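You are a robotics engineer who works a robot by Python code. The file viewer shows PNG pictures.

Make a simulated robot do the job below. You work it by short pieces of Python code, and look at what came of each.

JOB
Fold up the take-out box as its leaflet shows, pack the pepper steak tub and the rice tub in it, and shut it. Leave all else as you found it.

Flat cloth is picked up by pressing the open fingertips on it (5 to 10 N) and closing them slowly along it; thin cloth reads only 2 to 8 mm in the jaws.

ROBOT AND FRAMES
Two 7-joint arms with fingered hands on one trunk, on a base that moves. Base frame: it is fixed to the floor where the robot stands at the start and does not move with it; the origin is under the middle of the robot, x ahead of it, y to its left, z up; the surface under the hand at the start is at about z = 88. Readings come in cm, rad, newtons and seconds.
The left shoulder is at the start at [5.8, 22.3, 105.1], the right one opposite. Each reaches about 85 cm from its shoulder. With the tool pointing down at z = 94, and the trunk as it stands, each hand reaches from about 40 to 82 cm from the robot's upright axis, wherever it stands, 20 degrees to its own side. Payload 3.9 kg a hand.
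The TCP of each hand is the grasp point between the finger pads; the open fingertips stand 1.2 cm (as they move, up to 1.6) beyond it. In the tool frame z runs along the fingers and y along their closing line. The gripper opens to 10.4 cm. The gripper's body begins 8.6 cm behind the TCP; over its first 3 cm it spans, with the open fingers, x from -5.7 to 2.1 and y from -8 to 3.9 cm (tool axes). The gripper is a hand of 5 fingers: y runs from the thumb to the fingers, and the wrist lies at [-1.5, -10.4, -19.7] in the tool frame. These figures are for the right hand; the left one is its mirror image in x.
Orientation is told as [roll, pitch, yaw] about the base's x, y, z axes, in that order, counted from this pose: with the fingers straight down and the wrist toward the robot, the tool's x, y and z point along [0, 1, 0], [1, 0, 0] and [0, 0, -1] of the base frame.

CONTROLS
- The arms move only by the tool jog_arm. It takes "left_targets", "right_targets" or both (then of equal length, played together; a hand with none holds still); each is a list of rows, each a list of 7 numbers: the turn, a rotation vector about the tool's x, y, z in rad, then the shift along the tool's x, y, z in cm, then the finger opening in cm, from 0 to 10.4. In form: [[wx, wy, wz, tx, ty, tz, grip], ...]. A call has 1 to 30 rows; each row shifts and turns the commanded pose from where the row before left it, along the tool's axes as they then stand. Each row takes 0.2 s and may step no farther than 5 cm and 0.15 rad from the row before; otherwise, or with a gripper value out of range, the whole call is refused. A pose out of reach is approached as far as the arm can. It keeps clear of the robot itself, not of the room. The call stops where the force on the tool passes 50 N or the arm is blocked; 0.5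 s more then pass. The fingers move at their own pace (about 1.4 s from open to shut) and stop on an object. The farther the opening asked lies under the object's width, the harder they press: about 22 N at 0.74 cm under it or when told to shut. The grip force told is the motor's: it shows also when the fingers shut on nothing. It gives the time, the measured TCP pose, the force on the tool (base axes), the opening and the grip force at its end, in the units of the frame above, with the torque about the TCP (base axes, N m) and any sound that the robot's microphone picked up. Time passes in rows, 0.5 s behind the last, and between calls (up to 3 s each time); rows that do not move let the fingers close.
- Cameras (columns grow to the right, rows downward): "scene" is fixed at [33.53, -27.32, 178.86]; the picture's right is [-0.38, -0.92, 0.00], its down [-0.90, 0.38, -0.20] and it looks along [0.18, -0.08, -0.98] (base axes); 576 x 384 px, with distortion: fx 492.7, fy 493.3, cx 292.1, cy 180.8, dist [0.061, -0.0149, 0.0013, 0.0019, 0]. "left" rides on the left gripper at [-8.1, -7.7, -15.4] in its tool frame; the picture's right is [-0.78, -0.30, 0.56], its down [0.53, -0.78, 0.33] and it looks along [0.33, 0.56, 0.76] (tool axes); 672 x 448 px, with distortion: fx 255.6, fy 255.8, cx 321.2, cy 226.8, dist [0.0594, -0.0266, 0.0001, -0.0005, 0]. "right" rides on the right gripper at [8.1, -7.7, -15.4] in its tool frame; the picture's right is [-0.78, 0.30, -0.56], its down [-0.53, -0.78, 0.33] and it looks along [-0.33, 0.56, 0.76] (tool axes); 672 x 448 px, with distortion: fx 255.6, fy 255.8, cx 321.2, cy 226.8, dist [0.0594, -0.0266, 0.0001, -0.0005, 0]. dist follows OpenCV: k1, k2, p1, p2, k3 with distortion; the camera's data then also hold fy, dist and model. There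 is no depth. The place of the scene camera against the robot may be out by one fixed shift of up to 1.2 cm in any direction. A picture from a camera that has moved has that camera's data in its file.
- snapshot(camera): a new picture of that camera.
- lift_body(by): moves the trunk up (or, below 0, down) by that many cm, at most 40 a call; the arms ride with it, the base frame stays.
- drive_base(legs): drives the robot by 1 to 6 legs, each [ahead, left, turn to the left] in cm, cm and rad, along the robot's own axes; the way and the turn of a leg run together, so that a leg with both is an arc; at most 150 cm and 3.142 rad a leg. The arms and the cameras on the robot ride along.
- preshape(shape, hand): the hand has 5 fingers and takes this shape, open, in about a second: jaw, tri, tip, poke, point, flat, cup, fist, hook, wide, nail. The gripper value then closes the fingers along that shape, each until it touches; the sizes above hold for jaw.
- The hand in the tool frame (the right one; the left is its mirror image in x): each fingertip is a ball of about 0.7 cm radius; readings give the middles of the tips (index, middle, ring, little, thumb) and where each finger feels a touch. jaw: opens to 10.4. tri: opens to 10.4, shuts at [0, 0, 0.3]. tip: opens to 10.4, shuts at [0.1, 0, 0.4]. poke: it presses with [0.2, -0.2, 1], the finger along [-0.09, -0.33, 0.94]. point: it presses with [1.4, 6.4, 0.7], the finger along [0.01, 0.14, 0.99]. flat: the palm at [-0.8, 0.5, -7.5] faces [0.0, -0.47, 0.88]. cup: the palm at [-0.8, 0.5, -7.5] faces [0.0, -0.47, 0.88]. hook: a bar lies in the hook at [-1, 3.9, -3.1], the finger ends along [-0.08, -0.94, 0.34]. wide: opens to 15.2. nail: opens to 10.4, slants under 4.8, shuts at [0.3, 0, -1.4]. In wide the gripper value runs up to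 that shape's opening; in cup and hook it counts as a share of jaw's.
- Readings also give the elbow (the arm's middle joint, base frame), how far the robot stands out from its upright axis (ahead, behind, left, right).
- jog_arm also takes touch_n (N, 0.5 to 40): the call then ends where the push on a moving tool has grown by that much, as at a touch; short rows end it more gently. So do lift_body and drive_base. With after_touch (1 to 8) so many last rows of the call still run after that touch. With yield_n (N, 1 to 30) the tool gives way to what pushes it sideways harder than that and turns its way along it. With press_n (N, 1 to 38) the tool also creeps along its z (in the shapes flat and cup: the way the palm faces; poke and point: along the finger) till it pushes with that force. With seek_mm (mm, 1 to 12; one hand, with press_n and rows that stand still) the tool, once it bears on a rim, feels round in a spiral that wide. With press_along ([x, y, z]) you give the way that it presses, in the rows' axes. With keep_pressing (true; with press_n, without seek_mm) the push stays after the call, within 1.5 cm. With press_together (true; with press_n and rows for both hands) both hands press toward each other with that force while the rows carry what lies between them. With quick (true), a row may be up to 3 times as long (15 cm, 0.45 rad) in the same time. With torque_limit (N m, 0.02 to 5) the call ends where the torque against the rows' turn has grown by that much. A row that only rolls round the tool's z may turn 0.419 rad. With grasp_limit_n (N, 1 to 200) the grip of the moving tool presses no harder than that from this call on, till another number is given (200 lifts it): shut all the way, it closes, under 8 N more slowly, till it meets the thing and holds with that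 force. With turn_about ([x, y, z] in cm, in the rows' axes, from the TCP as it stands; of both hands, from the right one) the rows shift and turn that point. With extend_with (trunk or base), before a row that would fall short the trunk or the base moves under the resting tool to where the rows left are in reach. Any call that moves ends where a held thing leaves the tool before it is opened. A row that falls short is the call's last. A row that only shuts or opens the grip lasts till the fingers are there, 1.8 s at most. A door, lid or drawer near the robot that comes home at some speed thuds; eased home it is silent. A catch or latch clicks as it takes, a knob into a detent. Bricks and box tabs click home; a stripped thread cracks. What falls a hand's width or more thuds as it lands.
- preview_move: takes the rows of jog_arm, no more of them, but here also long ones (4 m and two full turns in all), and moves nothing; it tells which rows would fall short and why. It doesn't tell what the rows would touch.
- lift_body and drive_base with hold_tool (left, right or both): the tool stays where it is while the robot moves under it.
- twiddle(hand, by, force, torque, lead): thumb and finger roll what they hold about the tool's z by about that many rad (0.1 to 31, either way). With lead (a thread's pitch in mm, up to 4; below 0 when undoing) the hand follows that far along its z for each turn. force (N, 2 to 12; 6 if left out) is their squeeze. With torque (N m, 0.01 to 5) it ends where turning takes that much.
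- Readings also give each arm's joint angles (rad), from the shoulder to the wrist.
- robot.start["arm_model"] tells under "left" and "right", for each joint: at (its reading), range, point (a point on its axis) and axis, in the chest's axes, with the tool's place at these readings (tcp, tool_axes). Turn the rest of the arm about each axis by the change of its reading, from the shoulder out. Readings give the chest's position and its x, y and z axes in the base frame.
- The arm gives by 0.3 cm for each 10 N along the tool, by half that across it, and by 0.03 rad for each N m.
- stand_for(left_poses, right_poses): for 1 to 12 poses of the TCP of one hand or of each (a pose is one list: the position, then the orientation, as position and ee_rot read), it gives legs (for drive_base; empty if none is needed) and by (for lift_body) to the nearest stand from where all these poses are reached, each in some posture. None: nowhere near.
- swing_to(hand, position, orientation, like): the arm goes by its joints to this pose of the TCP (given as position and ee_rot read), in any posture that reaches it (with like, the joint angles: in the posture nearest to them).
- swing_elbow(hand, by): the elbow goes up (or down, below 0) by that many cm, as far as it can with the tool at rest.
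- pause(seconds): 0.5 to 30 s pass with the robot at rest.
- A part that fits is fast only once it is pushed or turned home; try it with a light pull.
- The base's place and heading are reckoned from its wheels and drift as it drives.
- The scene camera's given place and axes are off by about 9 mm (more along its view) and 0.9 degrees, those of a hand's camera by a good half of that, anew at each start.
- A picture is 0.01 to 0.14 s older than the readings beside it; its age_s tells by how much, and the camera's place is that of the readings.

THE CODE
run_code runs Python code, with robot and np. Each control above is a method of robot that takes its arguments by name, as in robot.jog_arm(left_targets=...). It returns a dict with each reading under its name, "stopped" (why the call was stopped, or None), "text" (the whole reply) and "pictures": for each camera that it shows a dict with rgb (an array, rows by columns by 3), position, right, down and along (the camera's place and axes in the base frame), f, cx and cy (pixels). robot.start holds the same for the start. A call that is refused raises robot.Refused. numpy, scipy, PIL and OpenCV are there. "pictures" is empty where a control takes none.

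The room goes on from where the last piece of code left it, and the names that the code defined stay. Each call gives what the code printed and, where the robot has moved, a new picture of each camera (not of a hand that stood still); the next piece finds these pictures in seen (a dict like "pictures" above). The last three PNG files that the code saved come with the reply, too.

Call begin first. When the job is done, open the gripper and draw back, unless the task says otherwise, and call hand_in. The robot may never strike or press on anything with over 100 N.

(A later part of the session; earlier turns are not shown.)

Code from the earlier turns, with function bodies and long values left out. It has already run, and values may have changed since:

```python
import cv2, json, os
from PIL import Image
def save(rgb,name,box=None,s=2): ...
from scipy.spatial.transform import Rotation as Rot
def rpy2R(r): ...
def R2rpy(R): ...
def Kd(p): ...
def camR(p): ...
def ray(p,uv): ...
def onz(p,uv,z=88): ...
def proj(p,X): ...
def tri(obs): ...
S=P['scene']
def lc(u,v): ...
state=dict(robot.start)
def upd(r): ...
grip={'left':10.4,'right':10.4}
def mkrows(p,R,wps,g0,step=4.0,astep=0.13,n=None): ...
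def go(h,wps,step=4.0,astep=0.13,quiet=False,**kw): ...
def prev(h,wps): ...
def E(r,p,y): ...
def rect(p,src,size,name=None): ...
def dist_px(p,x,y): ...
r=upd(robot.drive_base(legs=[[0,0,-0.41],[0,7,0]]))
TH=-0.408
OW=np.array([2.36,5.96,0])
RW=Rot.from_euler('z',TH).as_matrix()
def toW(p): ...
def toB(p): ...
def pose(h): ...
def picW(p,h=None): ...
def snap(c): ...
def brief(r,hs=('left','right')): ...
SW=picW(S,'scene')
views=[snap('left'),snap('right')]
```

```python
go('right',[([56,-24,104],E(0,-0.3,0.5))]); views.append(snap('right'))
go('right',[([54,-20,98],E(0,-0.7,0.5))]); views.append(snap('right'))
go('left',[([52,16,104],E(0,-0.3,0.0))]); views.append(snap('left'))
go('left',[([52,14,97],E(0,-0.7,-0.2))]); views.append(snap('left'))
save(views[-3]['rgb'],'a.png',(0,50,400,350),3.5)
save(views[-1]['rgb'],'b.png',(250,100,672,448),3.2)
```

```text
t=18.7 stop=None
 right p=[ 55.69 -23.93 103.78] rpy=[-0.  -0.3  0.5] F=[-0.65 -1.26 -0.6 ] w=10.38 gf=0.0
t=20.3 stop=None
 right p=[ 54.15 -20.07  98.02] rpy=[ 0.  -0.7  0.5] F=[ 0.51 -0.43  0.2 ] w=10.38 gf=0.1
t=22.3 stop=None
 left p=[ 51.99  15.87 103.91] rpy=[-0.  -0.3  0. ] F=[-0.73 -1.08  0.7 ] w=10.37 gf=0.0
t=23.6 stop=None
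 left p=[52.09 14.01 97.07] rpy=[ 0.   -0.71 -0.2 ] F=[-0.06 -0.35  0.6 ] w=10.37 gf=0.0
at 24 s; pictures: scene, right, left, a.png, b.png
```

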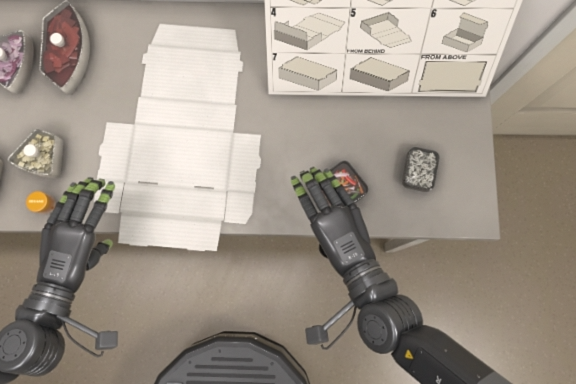

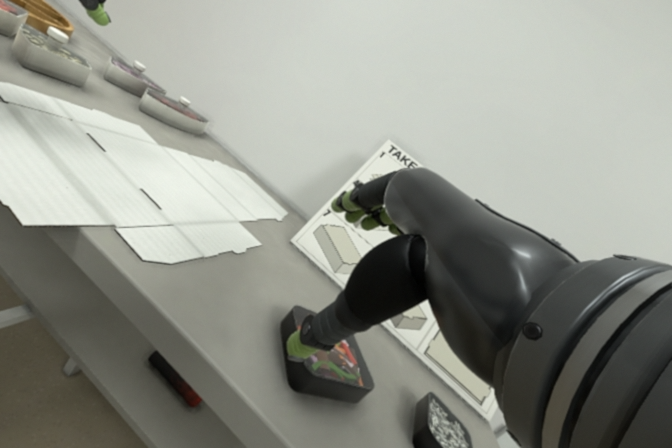

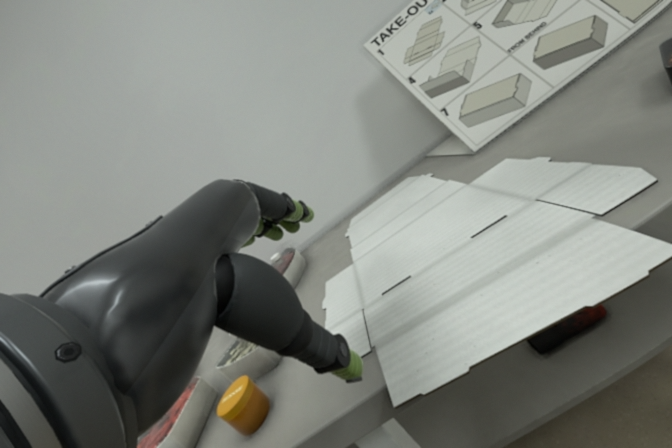

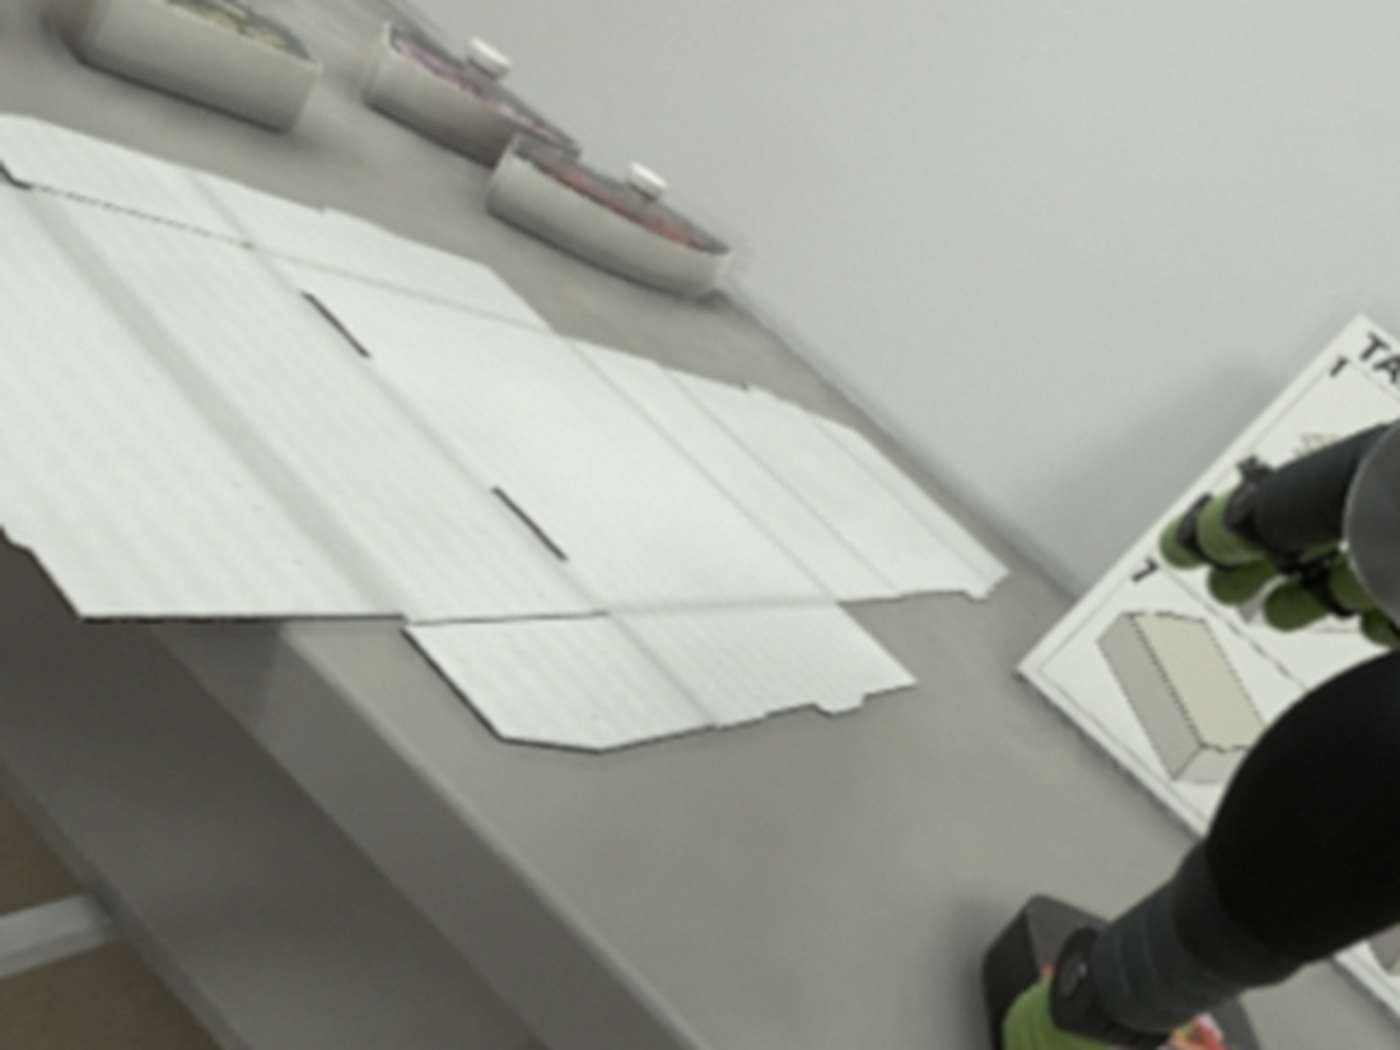

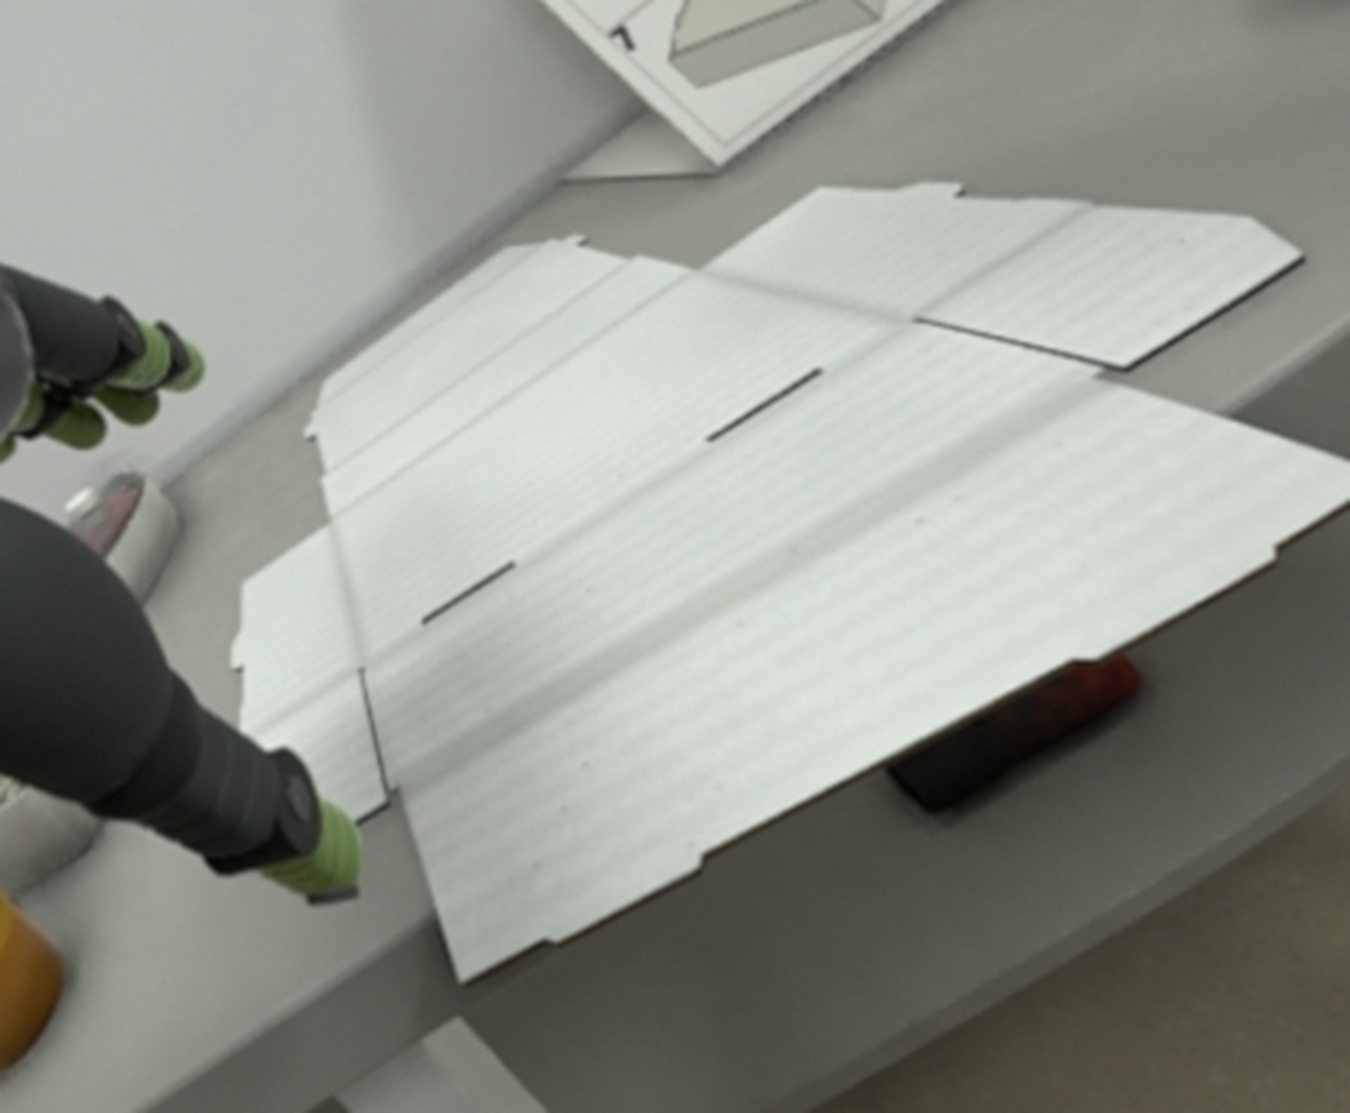

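```python
def proj(p,X):
    X=np.array(X,float); c=(X-p['position'])@camR(p).T
    z=np.where(c[...,2]>1e-3,c[...,2],1e-3)
    return dist_px(p,c[...,0]/z,c[...,1]/z)
def ortho(p,x0=44,x1=96,y0=-16,y1=24,z=88.1,s=22,name=None,grid=True):
    H=int((x1-x0)*s);W=int((y1-y0)*s)
    u,v=np.meshgrid(np.arange(W),np.arange(H))
    X=np.stack([x1-v/s,y1-u/s,np.full(u.shape,z)],-1)
    m=proj(p,X).astype(np.float32)
    im=cv2.remap(np.asarray(p['rgb']),m[...,0],m[...,1],cv2.INTER_CUBIC).copy()
    if grid:
        for x in range(int(np.ceil(x0/2)*2),int(x1)+1,2):
            v_=int((x1-x)*s); cv2.line(im,(0,v_),(12,v_),(255,0,0),1); cv2.putText(im,str(x),(14,v_+4),0,0.4,(255,0,0),1)
            for y in range(int(np.ceil(y0/2)*2),int(y1)+1,2): cv2.circle(im,(int((y1-y)*s),v_),1,(255,0,0),-1)
        for y in range(int(np.ceil(y0/2)*2),int(y1)+1,2):
            u_=int((y1-y)*s); cv2.line(im,(u_,0),(u_,12),(255,0,0),1); cv2.putText(im,str(y),(u_-6,24),0,0.4,(255,0,0),1)
    if name: Image.fromarray(im).save(name)
    return im
ims=[ortho(views[i]) for i in (2,3)]
Image.fromarray(np.hstack(ims)).save('a.png')
ims=[ortho(v) for v in (views[6],SW)]
Image.fromarray(np.hstack(ims)).save('b.png')
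```

```text
at 24 s; pictures: a.png, b.png
```

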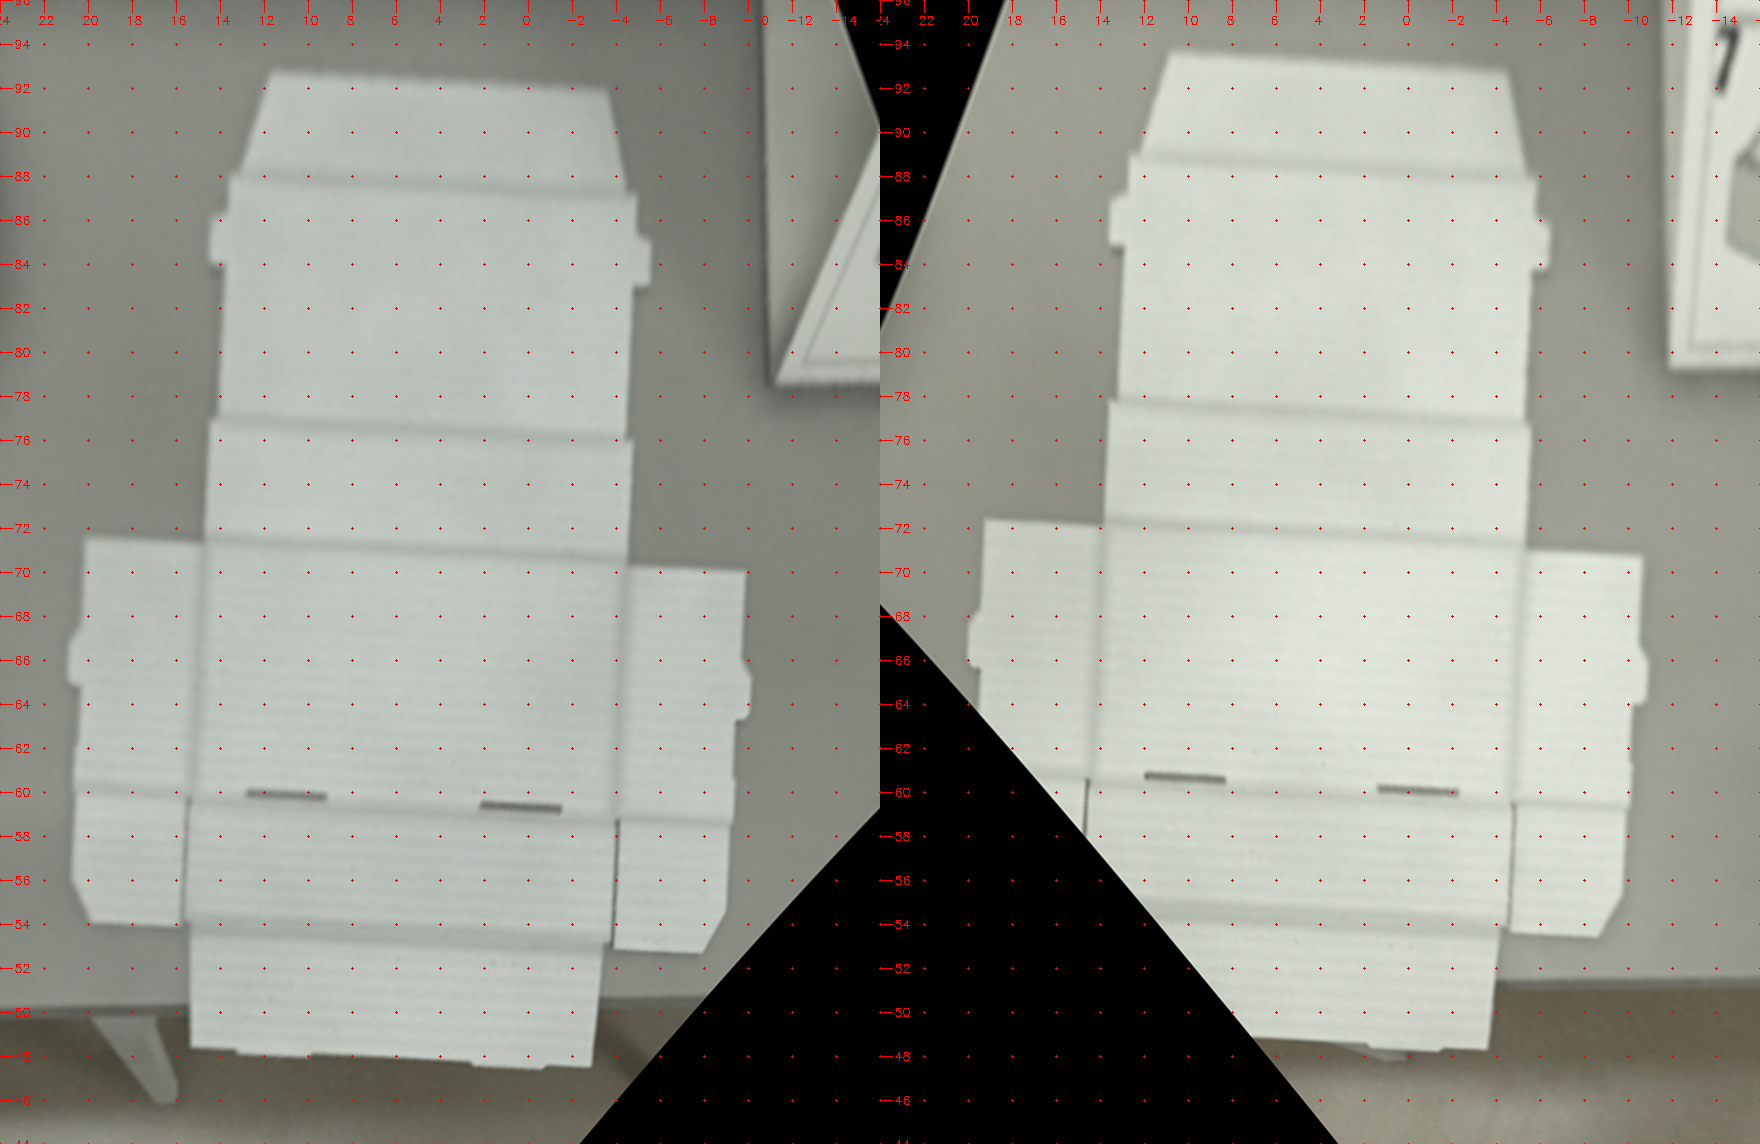

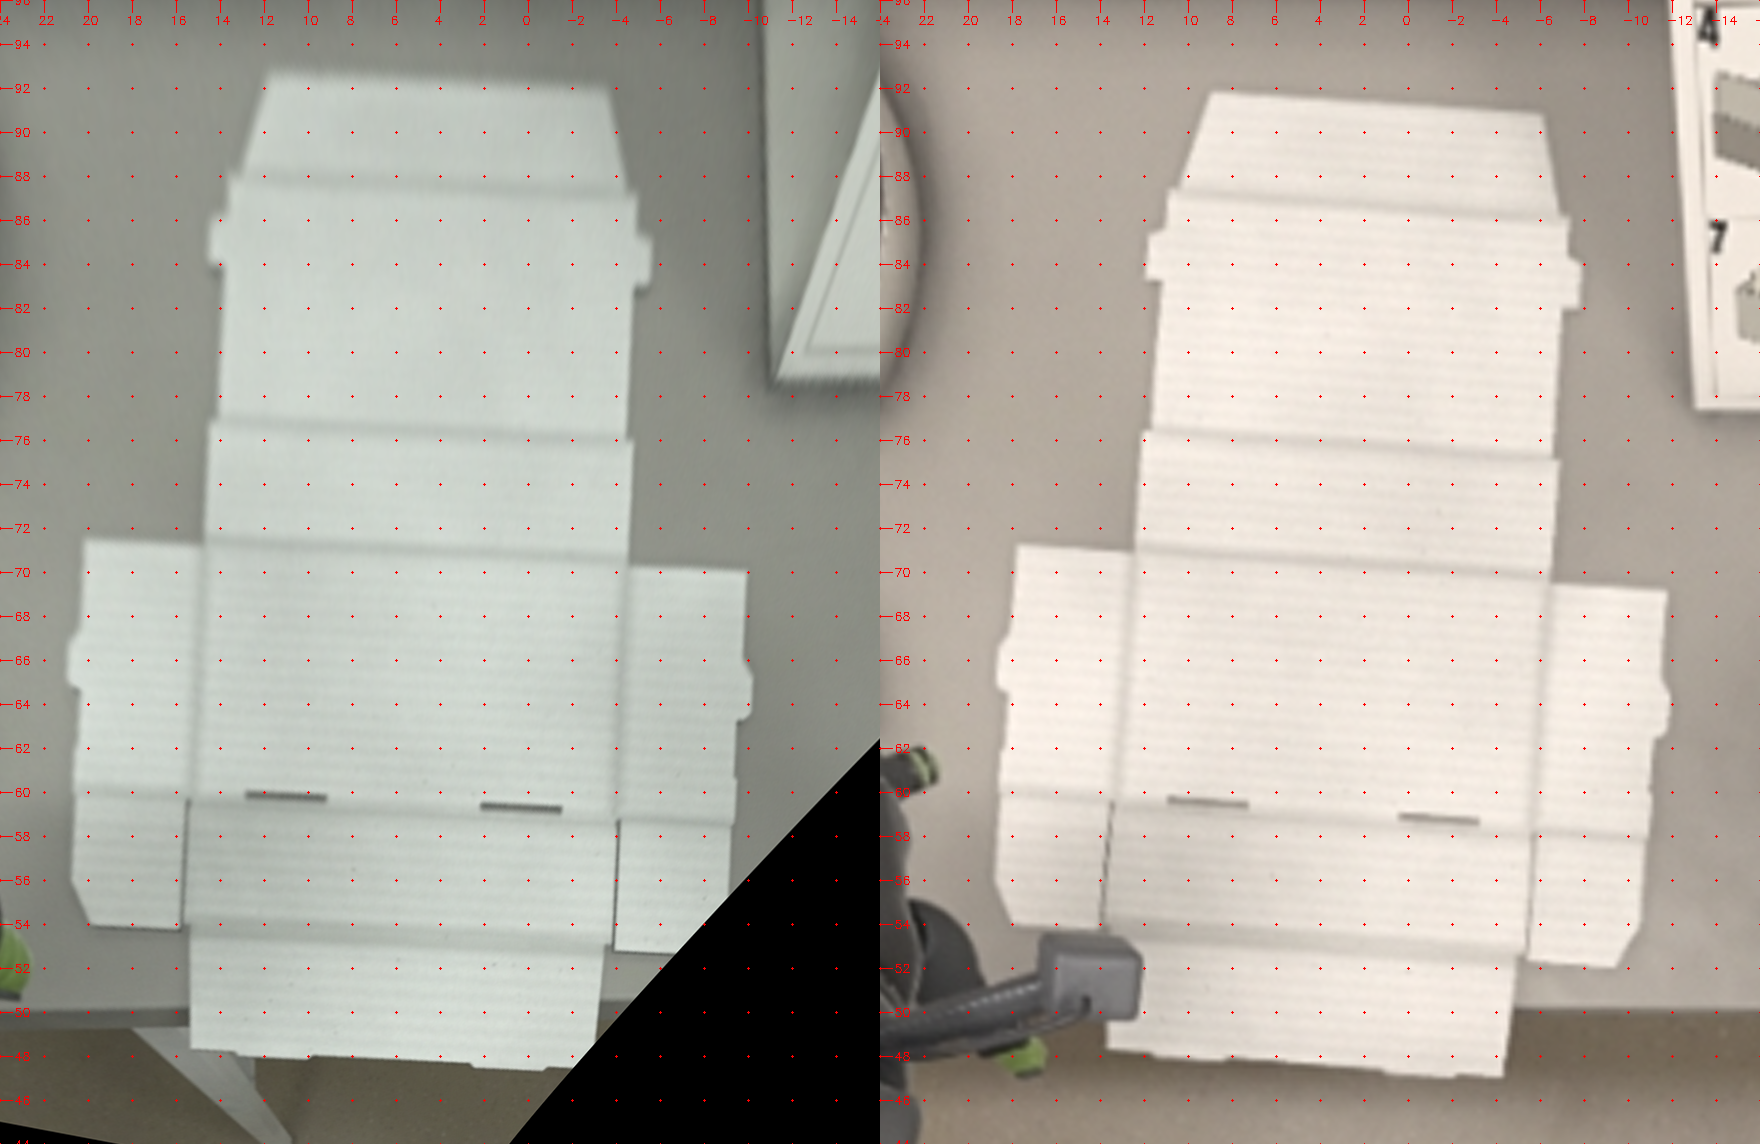

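```python
from scipy.optimize import least_squares
from scipy.ndimage import map_coordinates, gaussian_filter
CAL={c:np.zeros(6) for c in('left','right','scene')}
def cal(p,c=None):
    c=CAL[p['cam']] if c is None else c
    q=dict(p); M=camR(p)
    q['position']=p['position']+M.T@c[:3]
    M2=Rot.from_rotvec(c[3:]*0.01).as_matrix()@M
    q['right'],q['down'],q['along']=M2; return q
names=['sb','so','ef','eo','rf','rw','bw','lw','tf','tw0','tw1']
sh0=np.array([5.65,15.05,-11.7,14.9,-17.1,9.15,9.6,9.25,27.2,8.6,7.75])
def segs(sh):
    d=dict(zip(names,sh)); out=[]
    for s in(1,-1):
        out+= [((d['sb'],s*10.3),(d['sb'],s*14.4),(1,0)),((2.2,s*d['so']),(5.0,s*d['so']),(0,s)),((d['ef'],s*10.3),(d['ef'],s*13.3),(-1,0)),
               ((-9.3,s*d['eo']),(-6.3,s*d['eo']),(0,s)),((d['rf'],s*7.5),(d['rf'],s*8.7),(-1,0)),((-16.6,s*d['rw']),(-12.5,s*d['rw']),(0,s)),
               ((6.5,s*d['bw']),(10.7,s*d['bw']),(0,s)),((12.2,s*d['lw']),(17.6,s*d['lw']),(0,s)),((d['tf'],s*0.5),(d['tf'],s*6.8),(1,0)),((23,s*d['tw0']),(26.6,s*d['tw1']),(0.2,s)),((d['rf'],s*0.3),(d['rf'],s*3.0),(-1,0))]
    return out
def bpts(x):
    cx,cy,th,z=x[:4]; c,s=np.cos(th),np.sin(th); M=np.array([[c,-s],[s,c]]); Pp=[];N=[]
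    for a,b,n in segs(x[4:15]):
        for t in np.linspace(0,1,4):
            q=M@(np.array(a)*(1-t)+np.array(b)*t)+[cx,cy]; Pp.append([*q,z]); N.append([*(M@np.array(n,float)),0])
    return np.array(Pp),np.array(N)
allv=views+[SW]
x=np.r_[65.3,5.1,-0.052,88.1,sh0,np.zeros(18)]
def cs(x): return dict(left=x[15:21],right=x[21:27],scene=x[27:33])
x[27:30]=camR(SW)@np.array([0.7,1.7,0])
for it,rng in enumerate([0.9,0.6,0.4,0.3,0.3]):
    Pp,N=bpts(x); obs=[]
    for vi,v in enumerate(allv):
        q=cal(v,cs(x)[v['cam']]); g=gaussian_filter(np.asarray(v['rgb'],float).mean(2),0.5)
        ts=np.linspace(-rng,rng,41)
        for i in range(len(Pp)):
            uv=proj(q,Pp[i]+ts[:,None]*N[i])
            if uv.min()<3 or uv[:,0].max()>g.shape[1]-4 or uv[:,1].max()>g.shape[0]-4: continue
            pr=map_coordinates(g,[uv[:,1],uv[:,0]],order=3,mode='nearest',prefilter=False)
            if pr[0]<165 or pr[0]-pr[-1]<20: continue
            lo=pr.min(); hi=pr[:5].mean(); k=np.argmax(pr<(hi+max(lo,0))/2)
            if k<1: continue
            f=(pr[k-1]-(hi+lo)/2)/(pr[k-1]-pr[k]); m=uv[k-1]+(uv[k]-uv[k-1])*f
            tg=np.cross([0,0,1],N[i]); d=proj(q,Pp[i]+0.1*tg)-proj(q,Pp[i]); n=np.array([-d[1],d[0]])/np.linalg.norm(d)
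            obs.append((vi,i,*m,*n))
    obs=np.array(obs)
    def res(x):
        Pp,N=bpts(x); o=[]
        for vi,v in enumerate(allv):
            ob=obs[obs[:,0]==vi]
            if len(ob): o.append(((proj(cal(v,cs(x)[v['cam']]),Pp[ob[:,1].astype(int)])-ob[:,2:4])*ob[:,4:6]).sum(1))
        o.append(x[15:27]/np.tile([.4,.4,.4,.6,.6,.6],2)*1.0); o.append(x[27:33]/np.array([1,1,1,1.2,1.2,1.2]))
        return np.concatenate(o)
    s=least_squares(res,x,loss='soft_l1',f_scale=0.5); x=s.x
    print(it,len(obs),np.median(abs(s.fun)),x[:4])
print(dict(zip(names,x[4:15].round(2)))); print(cs(x)); print(np.bincount(obs[:,0].astype(int)))
xcal=x.copy()
```

```text
0 571 0.19964014440406963 [61.71  5.12 -0.06 88.06]
1 536 0.3298523268577212 [65.9   4.95 -0.06 88.01]
2 574 0.20755158006376018 [62.33  5.12 -0.06 88.06]
3 512 0.1790917751707316 [65.49  4.94 -0.06 88.04]
4 590 0.16962933563561544 [62.24  5.13 -0.06 88.07]
{'sb': np.float64(8.27), 'so': np.float64(15.09), 'ef': np.float64(-9.17), 'eo': np.float64(14.99), 'rf': np.float64(-14.6), 'rw': np.float64(9.36), 'bw': np.float64(9.64), 'lw': np.float64(9.31), 'tf': np.float64(29.82), 'tw0': np.float64(9.38), 'tw1': np.float64(8.37)}
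{'left': array([ 0.02,  0.07, -0.1 , -0.69, -0.83, -0.84]), 'right': array([-0.22,  0.64, -0.72,  0.47,  0.8 , -0.26]), 'scene': array([ 0.16, -0.09, -0.91, -0.33,  1.4 ,  1.02])}
[75 38 77 66 68 47 76 59 84]
at 24 s; pictures: none, as the robot has not moved
```

```python
def fitcal(x,allv,extra=None,rngs=(0.5,0.4,0.3,0.3)):
  for it,rng in enumerate(rngs):
    Pp,N=bpts(x); obs=[]
    for vi,v in enumerate(allv):
        q=cal(v,cs(x)[v['cam']]); g=gaussian_filter(np.asarray(v['rgb'],float).mean(2),0.4)
        for i in range(len(Pp)):
            u0=proj(q,Pp[i]); tg=np.cross([0,0,1],N[i]); d=proj(q,Pp[i]+0.1*tg)-u0; n=np.array([-d[1],d[0]])/(np.linalg.norm(d)+1e-9)
            dn=(proj(q,Pp[i]+0.1*N[i])-u0)@n
            if dn<0: n=-n
            if abs(dn)<0.15: continue
            ts=np.linspace(-1,1,41)*max(3,rng*abs(dn)*10)
            uv=u0+ts[:,None]*n
            if uv.min()<3 or uv[:,0].max()>g.shape[1]-4 or uv[:,1].max()>g.shape[0]-4: continue
            pr=map_coordinates(g,[uv[:,1],uv[:,0]],order=1)
            if pr[0]<165 or pr[0]-pr[-1]<20: continue
            gr=-np.gradient(pr); k=np.argmax(gr); w=np.clip(gr-0.5*gr[k],0,None); m=(uv*w[:,None]).sum(0)/w.sum()
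            obs.append((vi,i,*m,*n))
    obs=np.array(obs)
    def res(x):
        Pp,N=bpts(x); o=[]
        for vi,v in enumerate(allv):
            ob=obs[obs[:,0]==vi]
            if len(ob): o.append(((proj(cal(v,cs(x)[v['cam']]),Pp[ob[:,1].astype(int)])-ob[:,2:4])*ob[:,4:6]).sum(1))
        o.append(x[15:27]/np.tile([.3,.3,.3,.4,.4,.4],2)); o.append(x[27:33]/np.array([1,1,1,1.2,1.2,1.2])); o.append([(x[4]-5.65)*5])
        if extra: o.append(extra(x))
        return np.concatenate(o)
    s=least_squares(res,x,loss='soft_l1',f_scale=0.5); x=s.x
    print(it,len(obs),np.median(abs(s.fun)),x[:4].round(3))
  print(dict(zip(names,x[4:15].round(2).tolist()))); print(cs(x)); print(np.bincount(obs[:,0].astype(int)))
  return x
x=xcal.copy(); d=x[4]-5.65; x[0]+=d*np.cos(x[2]); x[1]+=d*np.sin(x[2]); x[[4,6,8,12]]-=d; x[13:15]=[8.6,7.75]
x=fitcal(x,allv); xcal=x.copy(); CAL.update({k:v.copy() for k,v in cs(x).items()})
def tips(h):
    p,R=pose(h); return p+np.array(state[h+'_fingertips'])@R.T
def overlay(p,pts=(),lines=(),box=None,s=3,name=None,balls=()):
    q=cal(p); im=Image.fromarray(np.asarray(p['rgb']).astype(np.uint8)); 
    if box is None: box=(0,0,im.width,im.height)
    im=np.array(im.crop(box).resize((int((box[2]-box[0])*s),int((box[3]-box[1])*s)),Image.LANCZOS))
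    f=lambda X: tuple(int(round(t)) for t in np.clip((proj(q,X)+0.5-box[:2])*s-0.5,-1e4,1e4))
    for X in pts: cv2.circle(im,f(X),3,(255,0,0),-1)
    for X in balls: cv2.circle(im,f(X),int(0.7*q['f']*s/max(1,(np.array(X)-q['position'])@q['along'])),(255,0,255),1)
    for a,b in lines:
        ps=[np.array(a)*(1-t)+np.array(b)*t for t in np.linspace(0,1,7)]
        for i in range(6):
            if (ps[i]-q['position'])@q['along']>2 and (ps[i+1]-q['position'])@q['along']>2:
                A,B=f(ps[i]),f(ps[i+1])
                if max(map(abs,A+B))<5000: cv2.line(im,A,B,(255,0,0),1,cv2.LINE_AA)
    if name: Image.fromarray(im).save(name)
    return im
pr=snap('right');pl=snap('left');ps=snap('scene')
overlay(pr,balls=tips('right'),box=(260,160,440,380),s=5,name='a.png')
overlay(pl,balls=tips('left'),box=(220,170,400,400),s=5,name='b.png')
overlay(ps,balls=np.r_[tips('left'),tips('right')],box=(40,140,380,280),s=5,name='c.png')
```

```text
0 626 0.2664568124901104 [64.85  4.95 -0.06 88.06]
1 630 0.2635962248356567 [64.85  4.95 -0.06 88.05]
2 632 0.25769685703881146 [64.85  4.95 -0.06 88.06]
3 632 0.25686717589555624 [64.85  4.95 -0.06 88.06]
{'sb': 5.65, 'so': 15.09, 'ef': -11.83, 'eo': 14.98, 'rf': -17.28, 'rw': 9.34, 'bw': 9.66, 'lw': 9.31, 'tf': 27.21, 'tw0': 8.73, 'tw1': 7.82}
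{'left': array([ 0.06, -0.05, -0.25, -0.4 , -0.69, -0.88]), 'right': array([-0.13,  0.61, -0.84,  0.58,  0.78, -0.11]), 'scene': array([ 0.09, -0.21, -1.12, -0.19,  1.25,  1.15])}
[76 37 88 69 72 56 83 66 85]
at 24 s; pictures: a.png, b.png, c.png
```

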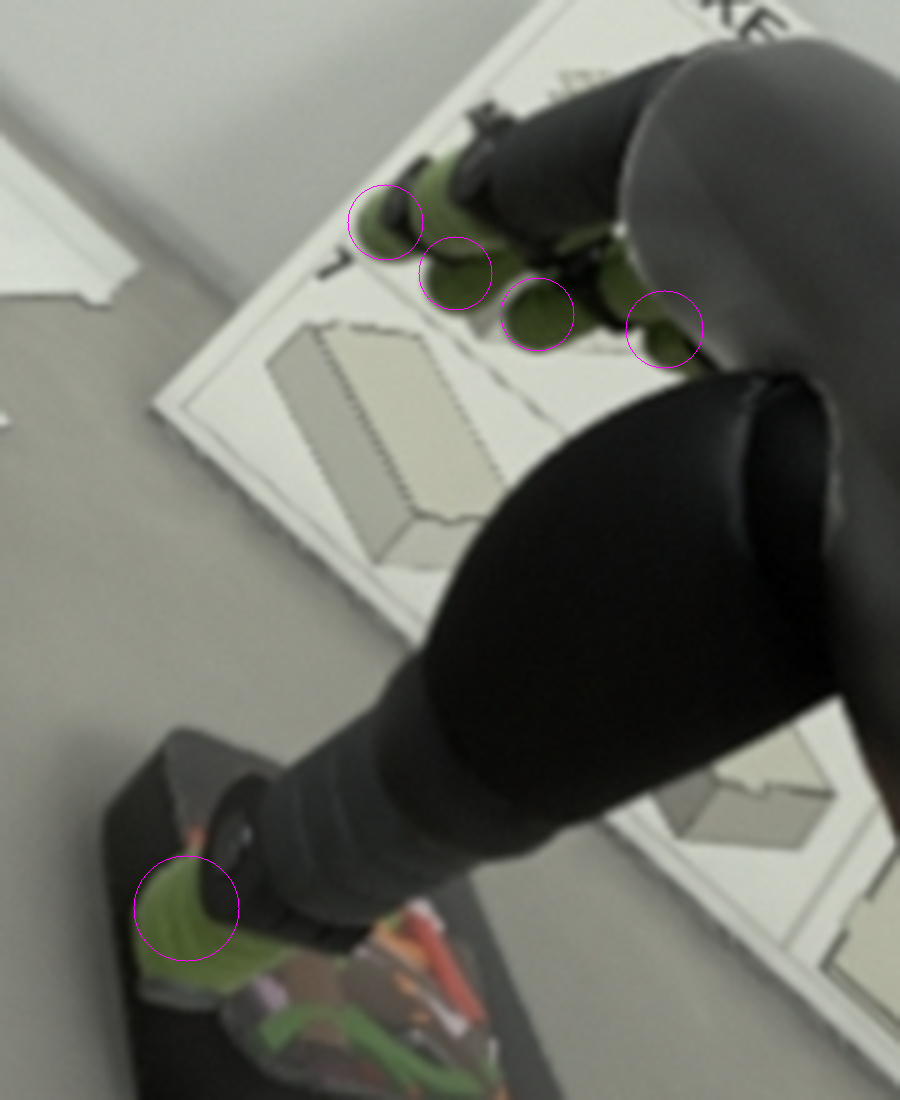

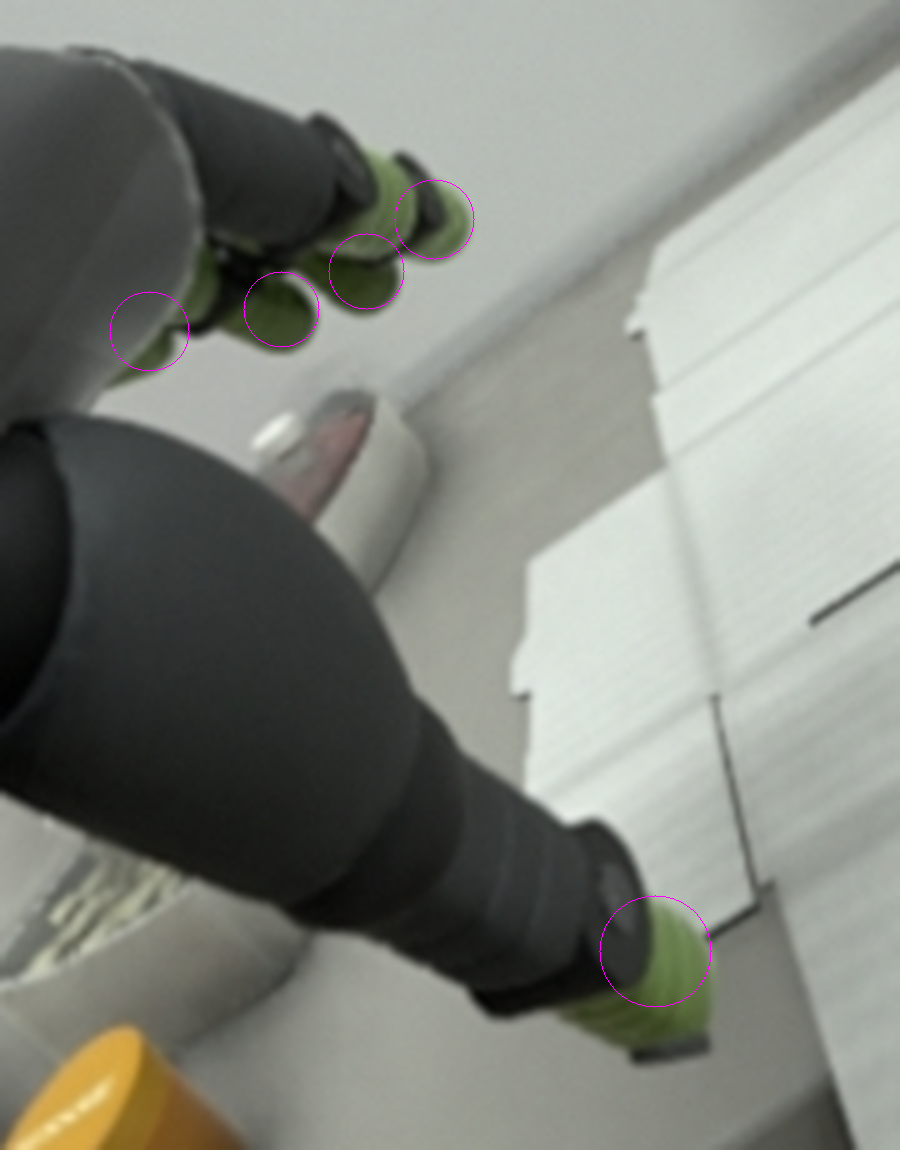

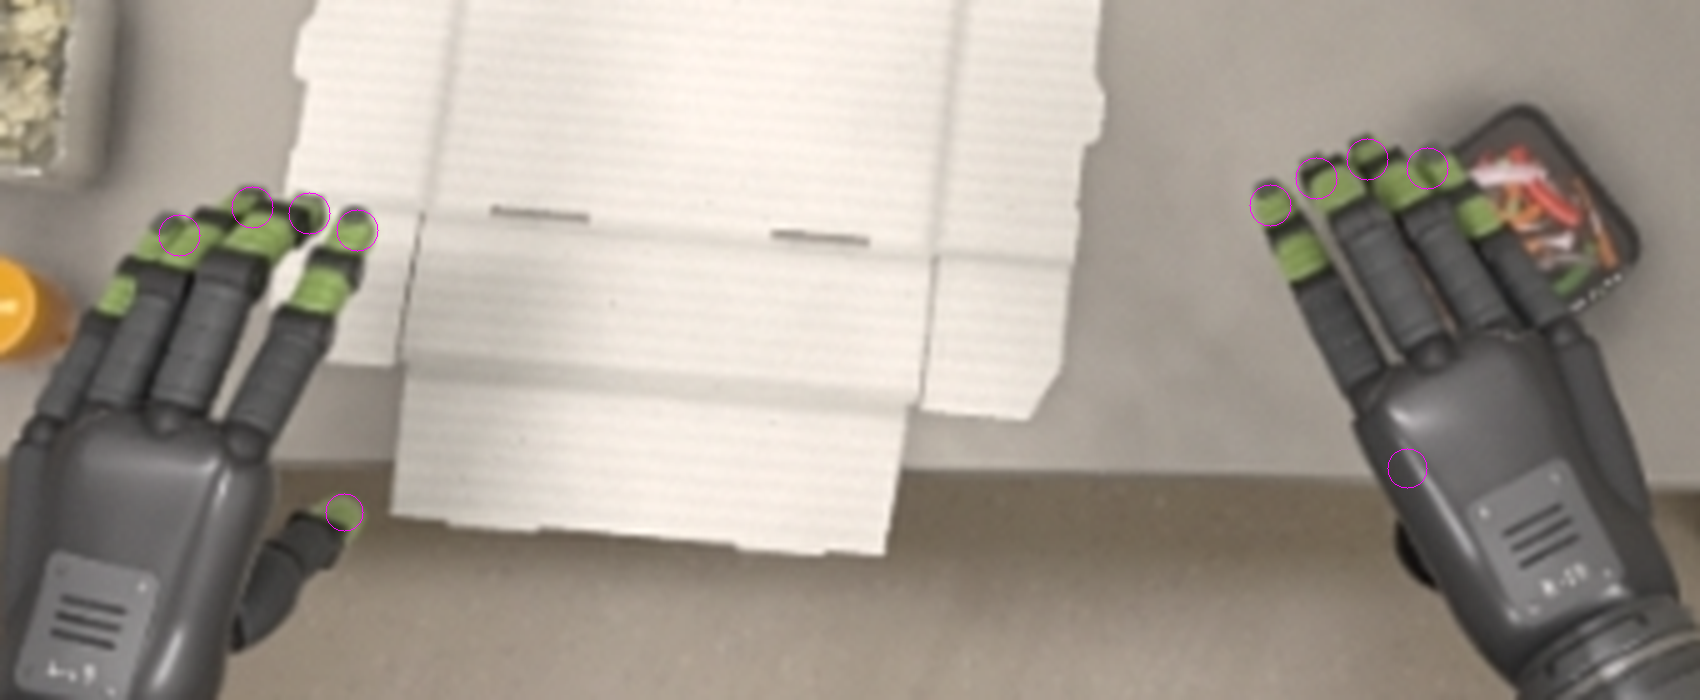

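```python
go('left',[([52,14,108],E(0,-0.5,-0.2)),([58,6,106],E(0,0,0))])
go('right',[([54,-22,104],E(0,-0.7,0.5)),([50,-10,106],E(0,-0.6,0.9))])
def shape(h,s):
    r=upd(robot.preshape(shape=s,hand=h)); grip[h]=15.2 if s=='wide' else 10.4; return r
def look(p,target,fov=0.35,size=600,up=(0,0,1),name=None):
    # virtual upright pinhole view toward target
    q=cal(p); a=np.array(target,float)-q['position']; a/=np.linalg.norm(a)
    rr=np.cross(a,up); rr/=np.linalg.norm(rr); dn=np.cross(a,rr)
    W,H=(size,size) if np.isscalar(size) else size
    f=W/2/fov; u,v=np.meshgrid(np.arange(W)-W/2,np.arange(H)-H/2)
    X=q['position']+30*(a+u[...,None]/f*rr+v[...,None]/f*dn)
    m=proj(q,X).astype(np.float32); im=cv2.remap(np.asarray(p['rgb']),m[...,0],m[...,1],cv2.INTER_CUBIC).copy()
    vp=dict(rgb=im,position=q['position'],right=rr,down=dn,along=a,f=f,fy=f,cx=W/2,cy=H/2,dist=np.zeros(5),cam='virt')
    if name: Image.fromarray(im).save(name)
    return vp
CAL['virt']=np.zeros(6)
SH={};ims=[]
for s in['point','poke','nail','flat','hook','jaw']:
    shape('left',s)
    if s=='nail': go('left',[(None,None,4.0),(None,None,4.0),(None,None,4.0),(None,None,4.0)],quiet=True)
    pr=snap('right'); SH[s]=(pr,snap('left'),snap('scene'),pose('left'),np.array(state['left_fingertips'])); print(s,state['left_fingertips'])
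    ims.append(look(pr,[59,6,111],0.45,550)['rgb'])
Image.fromarray(np.vstack([np.hstack(ims[:3]),np.hstack(ims[3:])])).save('a.png')
ims=[np.array(Image.fromarray(SH[s][1]['rgb']).crop((130,130,430,430)).resize((550,550),Image.LANCZOS)) for s in SH]
Image.fromarray(np.vstack([np.hstack(ims[:3]),np.hstack(ims[3:])])).save('b.png')
```

```text
t=25.9 stop=None
 left p=[ 58.04   6.21 105.87] rpy=[ 0.  0. -0.] F=[0.43 0.51 0.  ] w=10.37 gf=0.1
t=27.5 stop=None
 right p=[ 50.05 -10.1  105.87] rpy=[ 0.  -0.6  0.9] F=[0.05 0.13 0.1 ] w=10.38 gf=0.0
point [[-1.23, 5.99, 0.19], [0.99, -0.76, -5.21], [2.56, -0.98, -5.77], [3.62, -0.93, -6.02], [-1.82, 3.34, -2.7]]
poke [[-0.08, 1.38, 0.65], [0.84, -0.24, -4.49], [2.46, -0.65, -5.03], [3.86, -0.85, -5.54], [-3.69, 3.91, -3.11]]
nail [[-0.17, 2.77, -1.3], [0.91, -0.28, -4.71], [2.5, -0.68, -5.59], [3.65, -0.76, -6.25], [-0.08, -2.83, -1.55]]
flat [[-1.1, 9.46, -2.3], [1.05, 9.88, -1.28], [3.38, 8.84, -1.58], [5.65, 6.73, -3.03], [-5.01, 5.17, -4.63]]
hook [[-0.88, 3.66, -1.52], [1.07, 4.09, -0.7], [2.9, 3.23, -1.47], [4.76, 2.38, -2.95], [-4.86, 4.93, -4.28]]
jaw [[-0.63, 5.82, 0.31], [1.09, 5.55, 0.35], [2.64, 5.6, 0.03], [4.42, 5.54, -1.89], [-0.65, -5.43, 0.21]]
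at 36 s; pictures: scene, right, left, a.png, b.png
```

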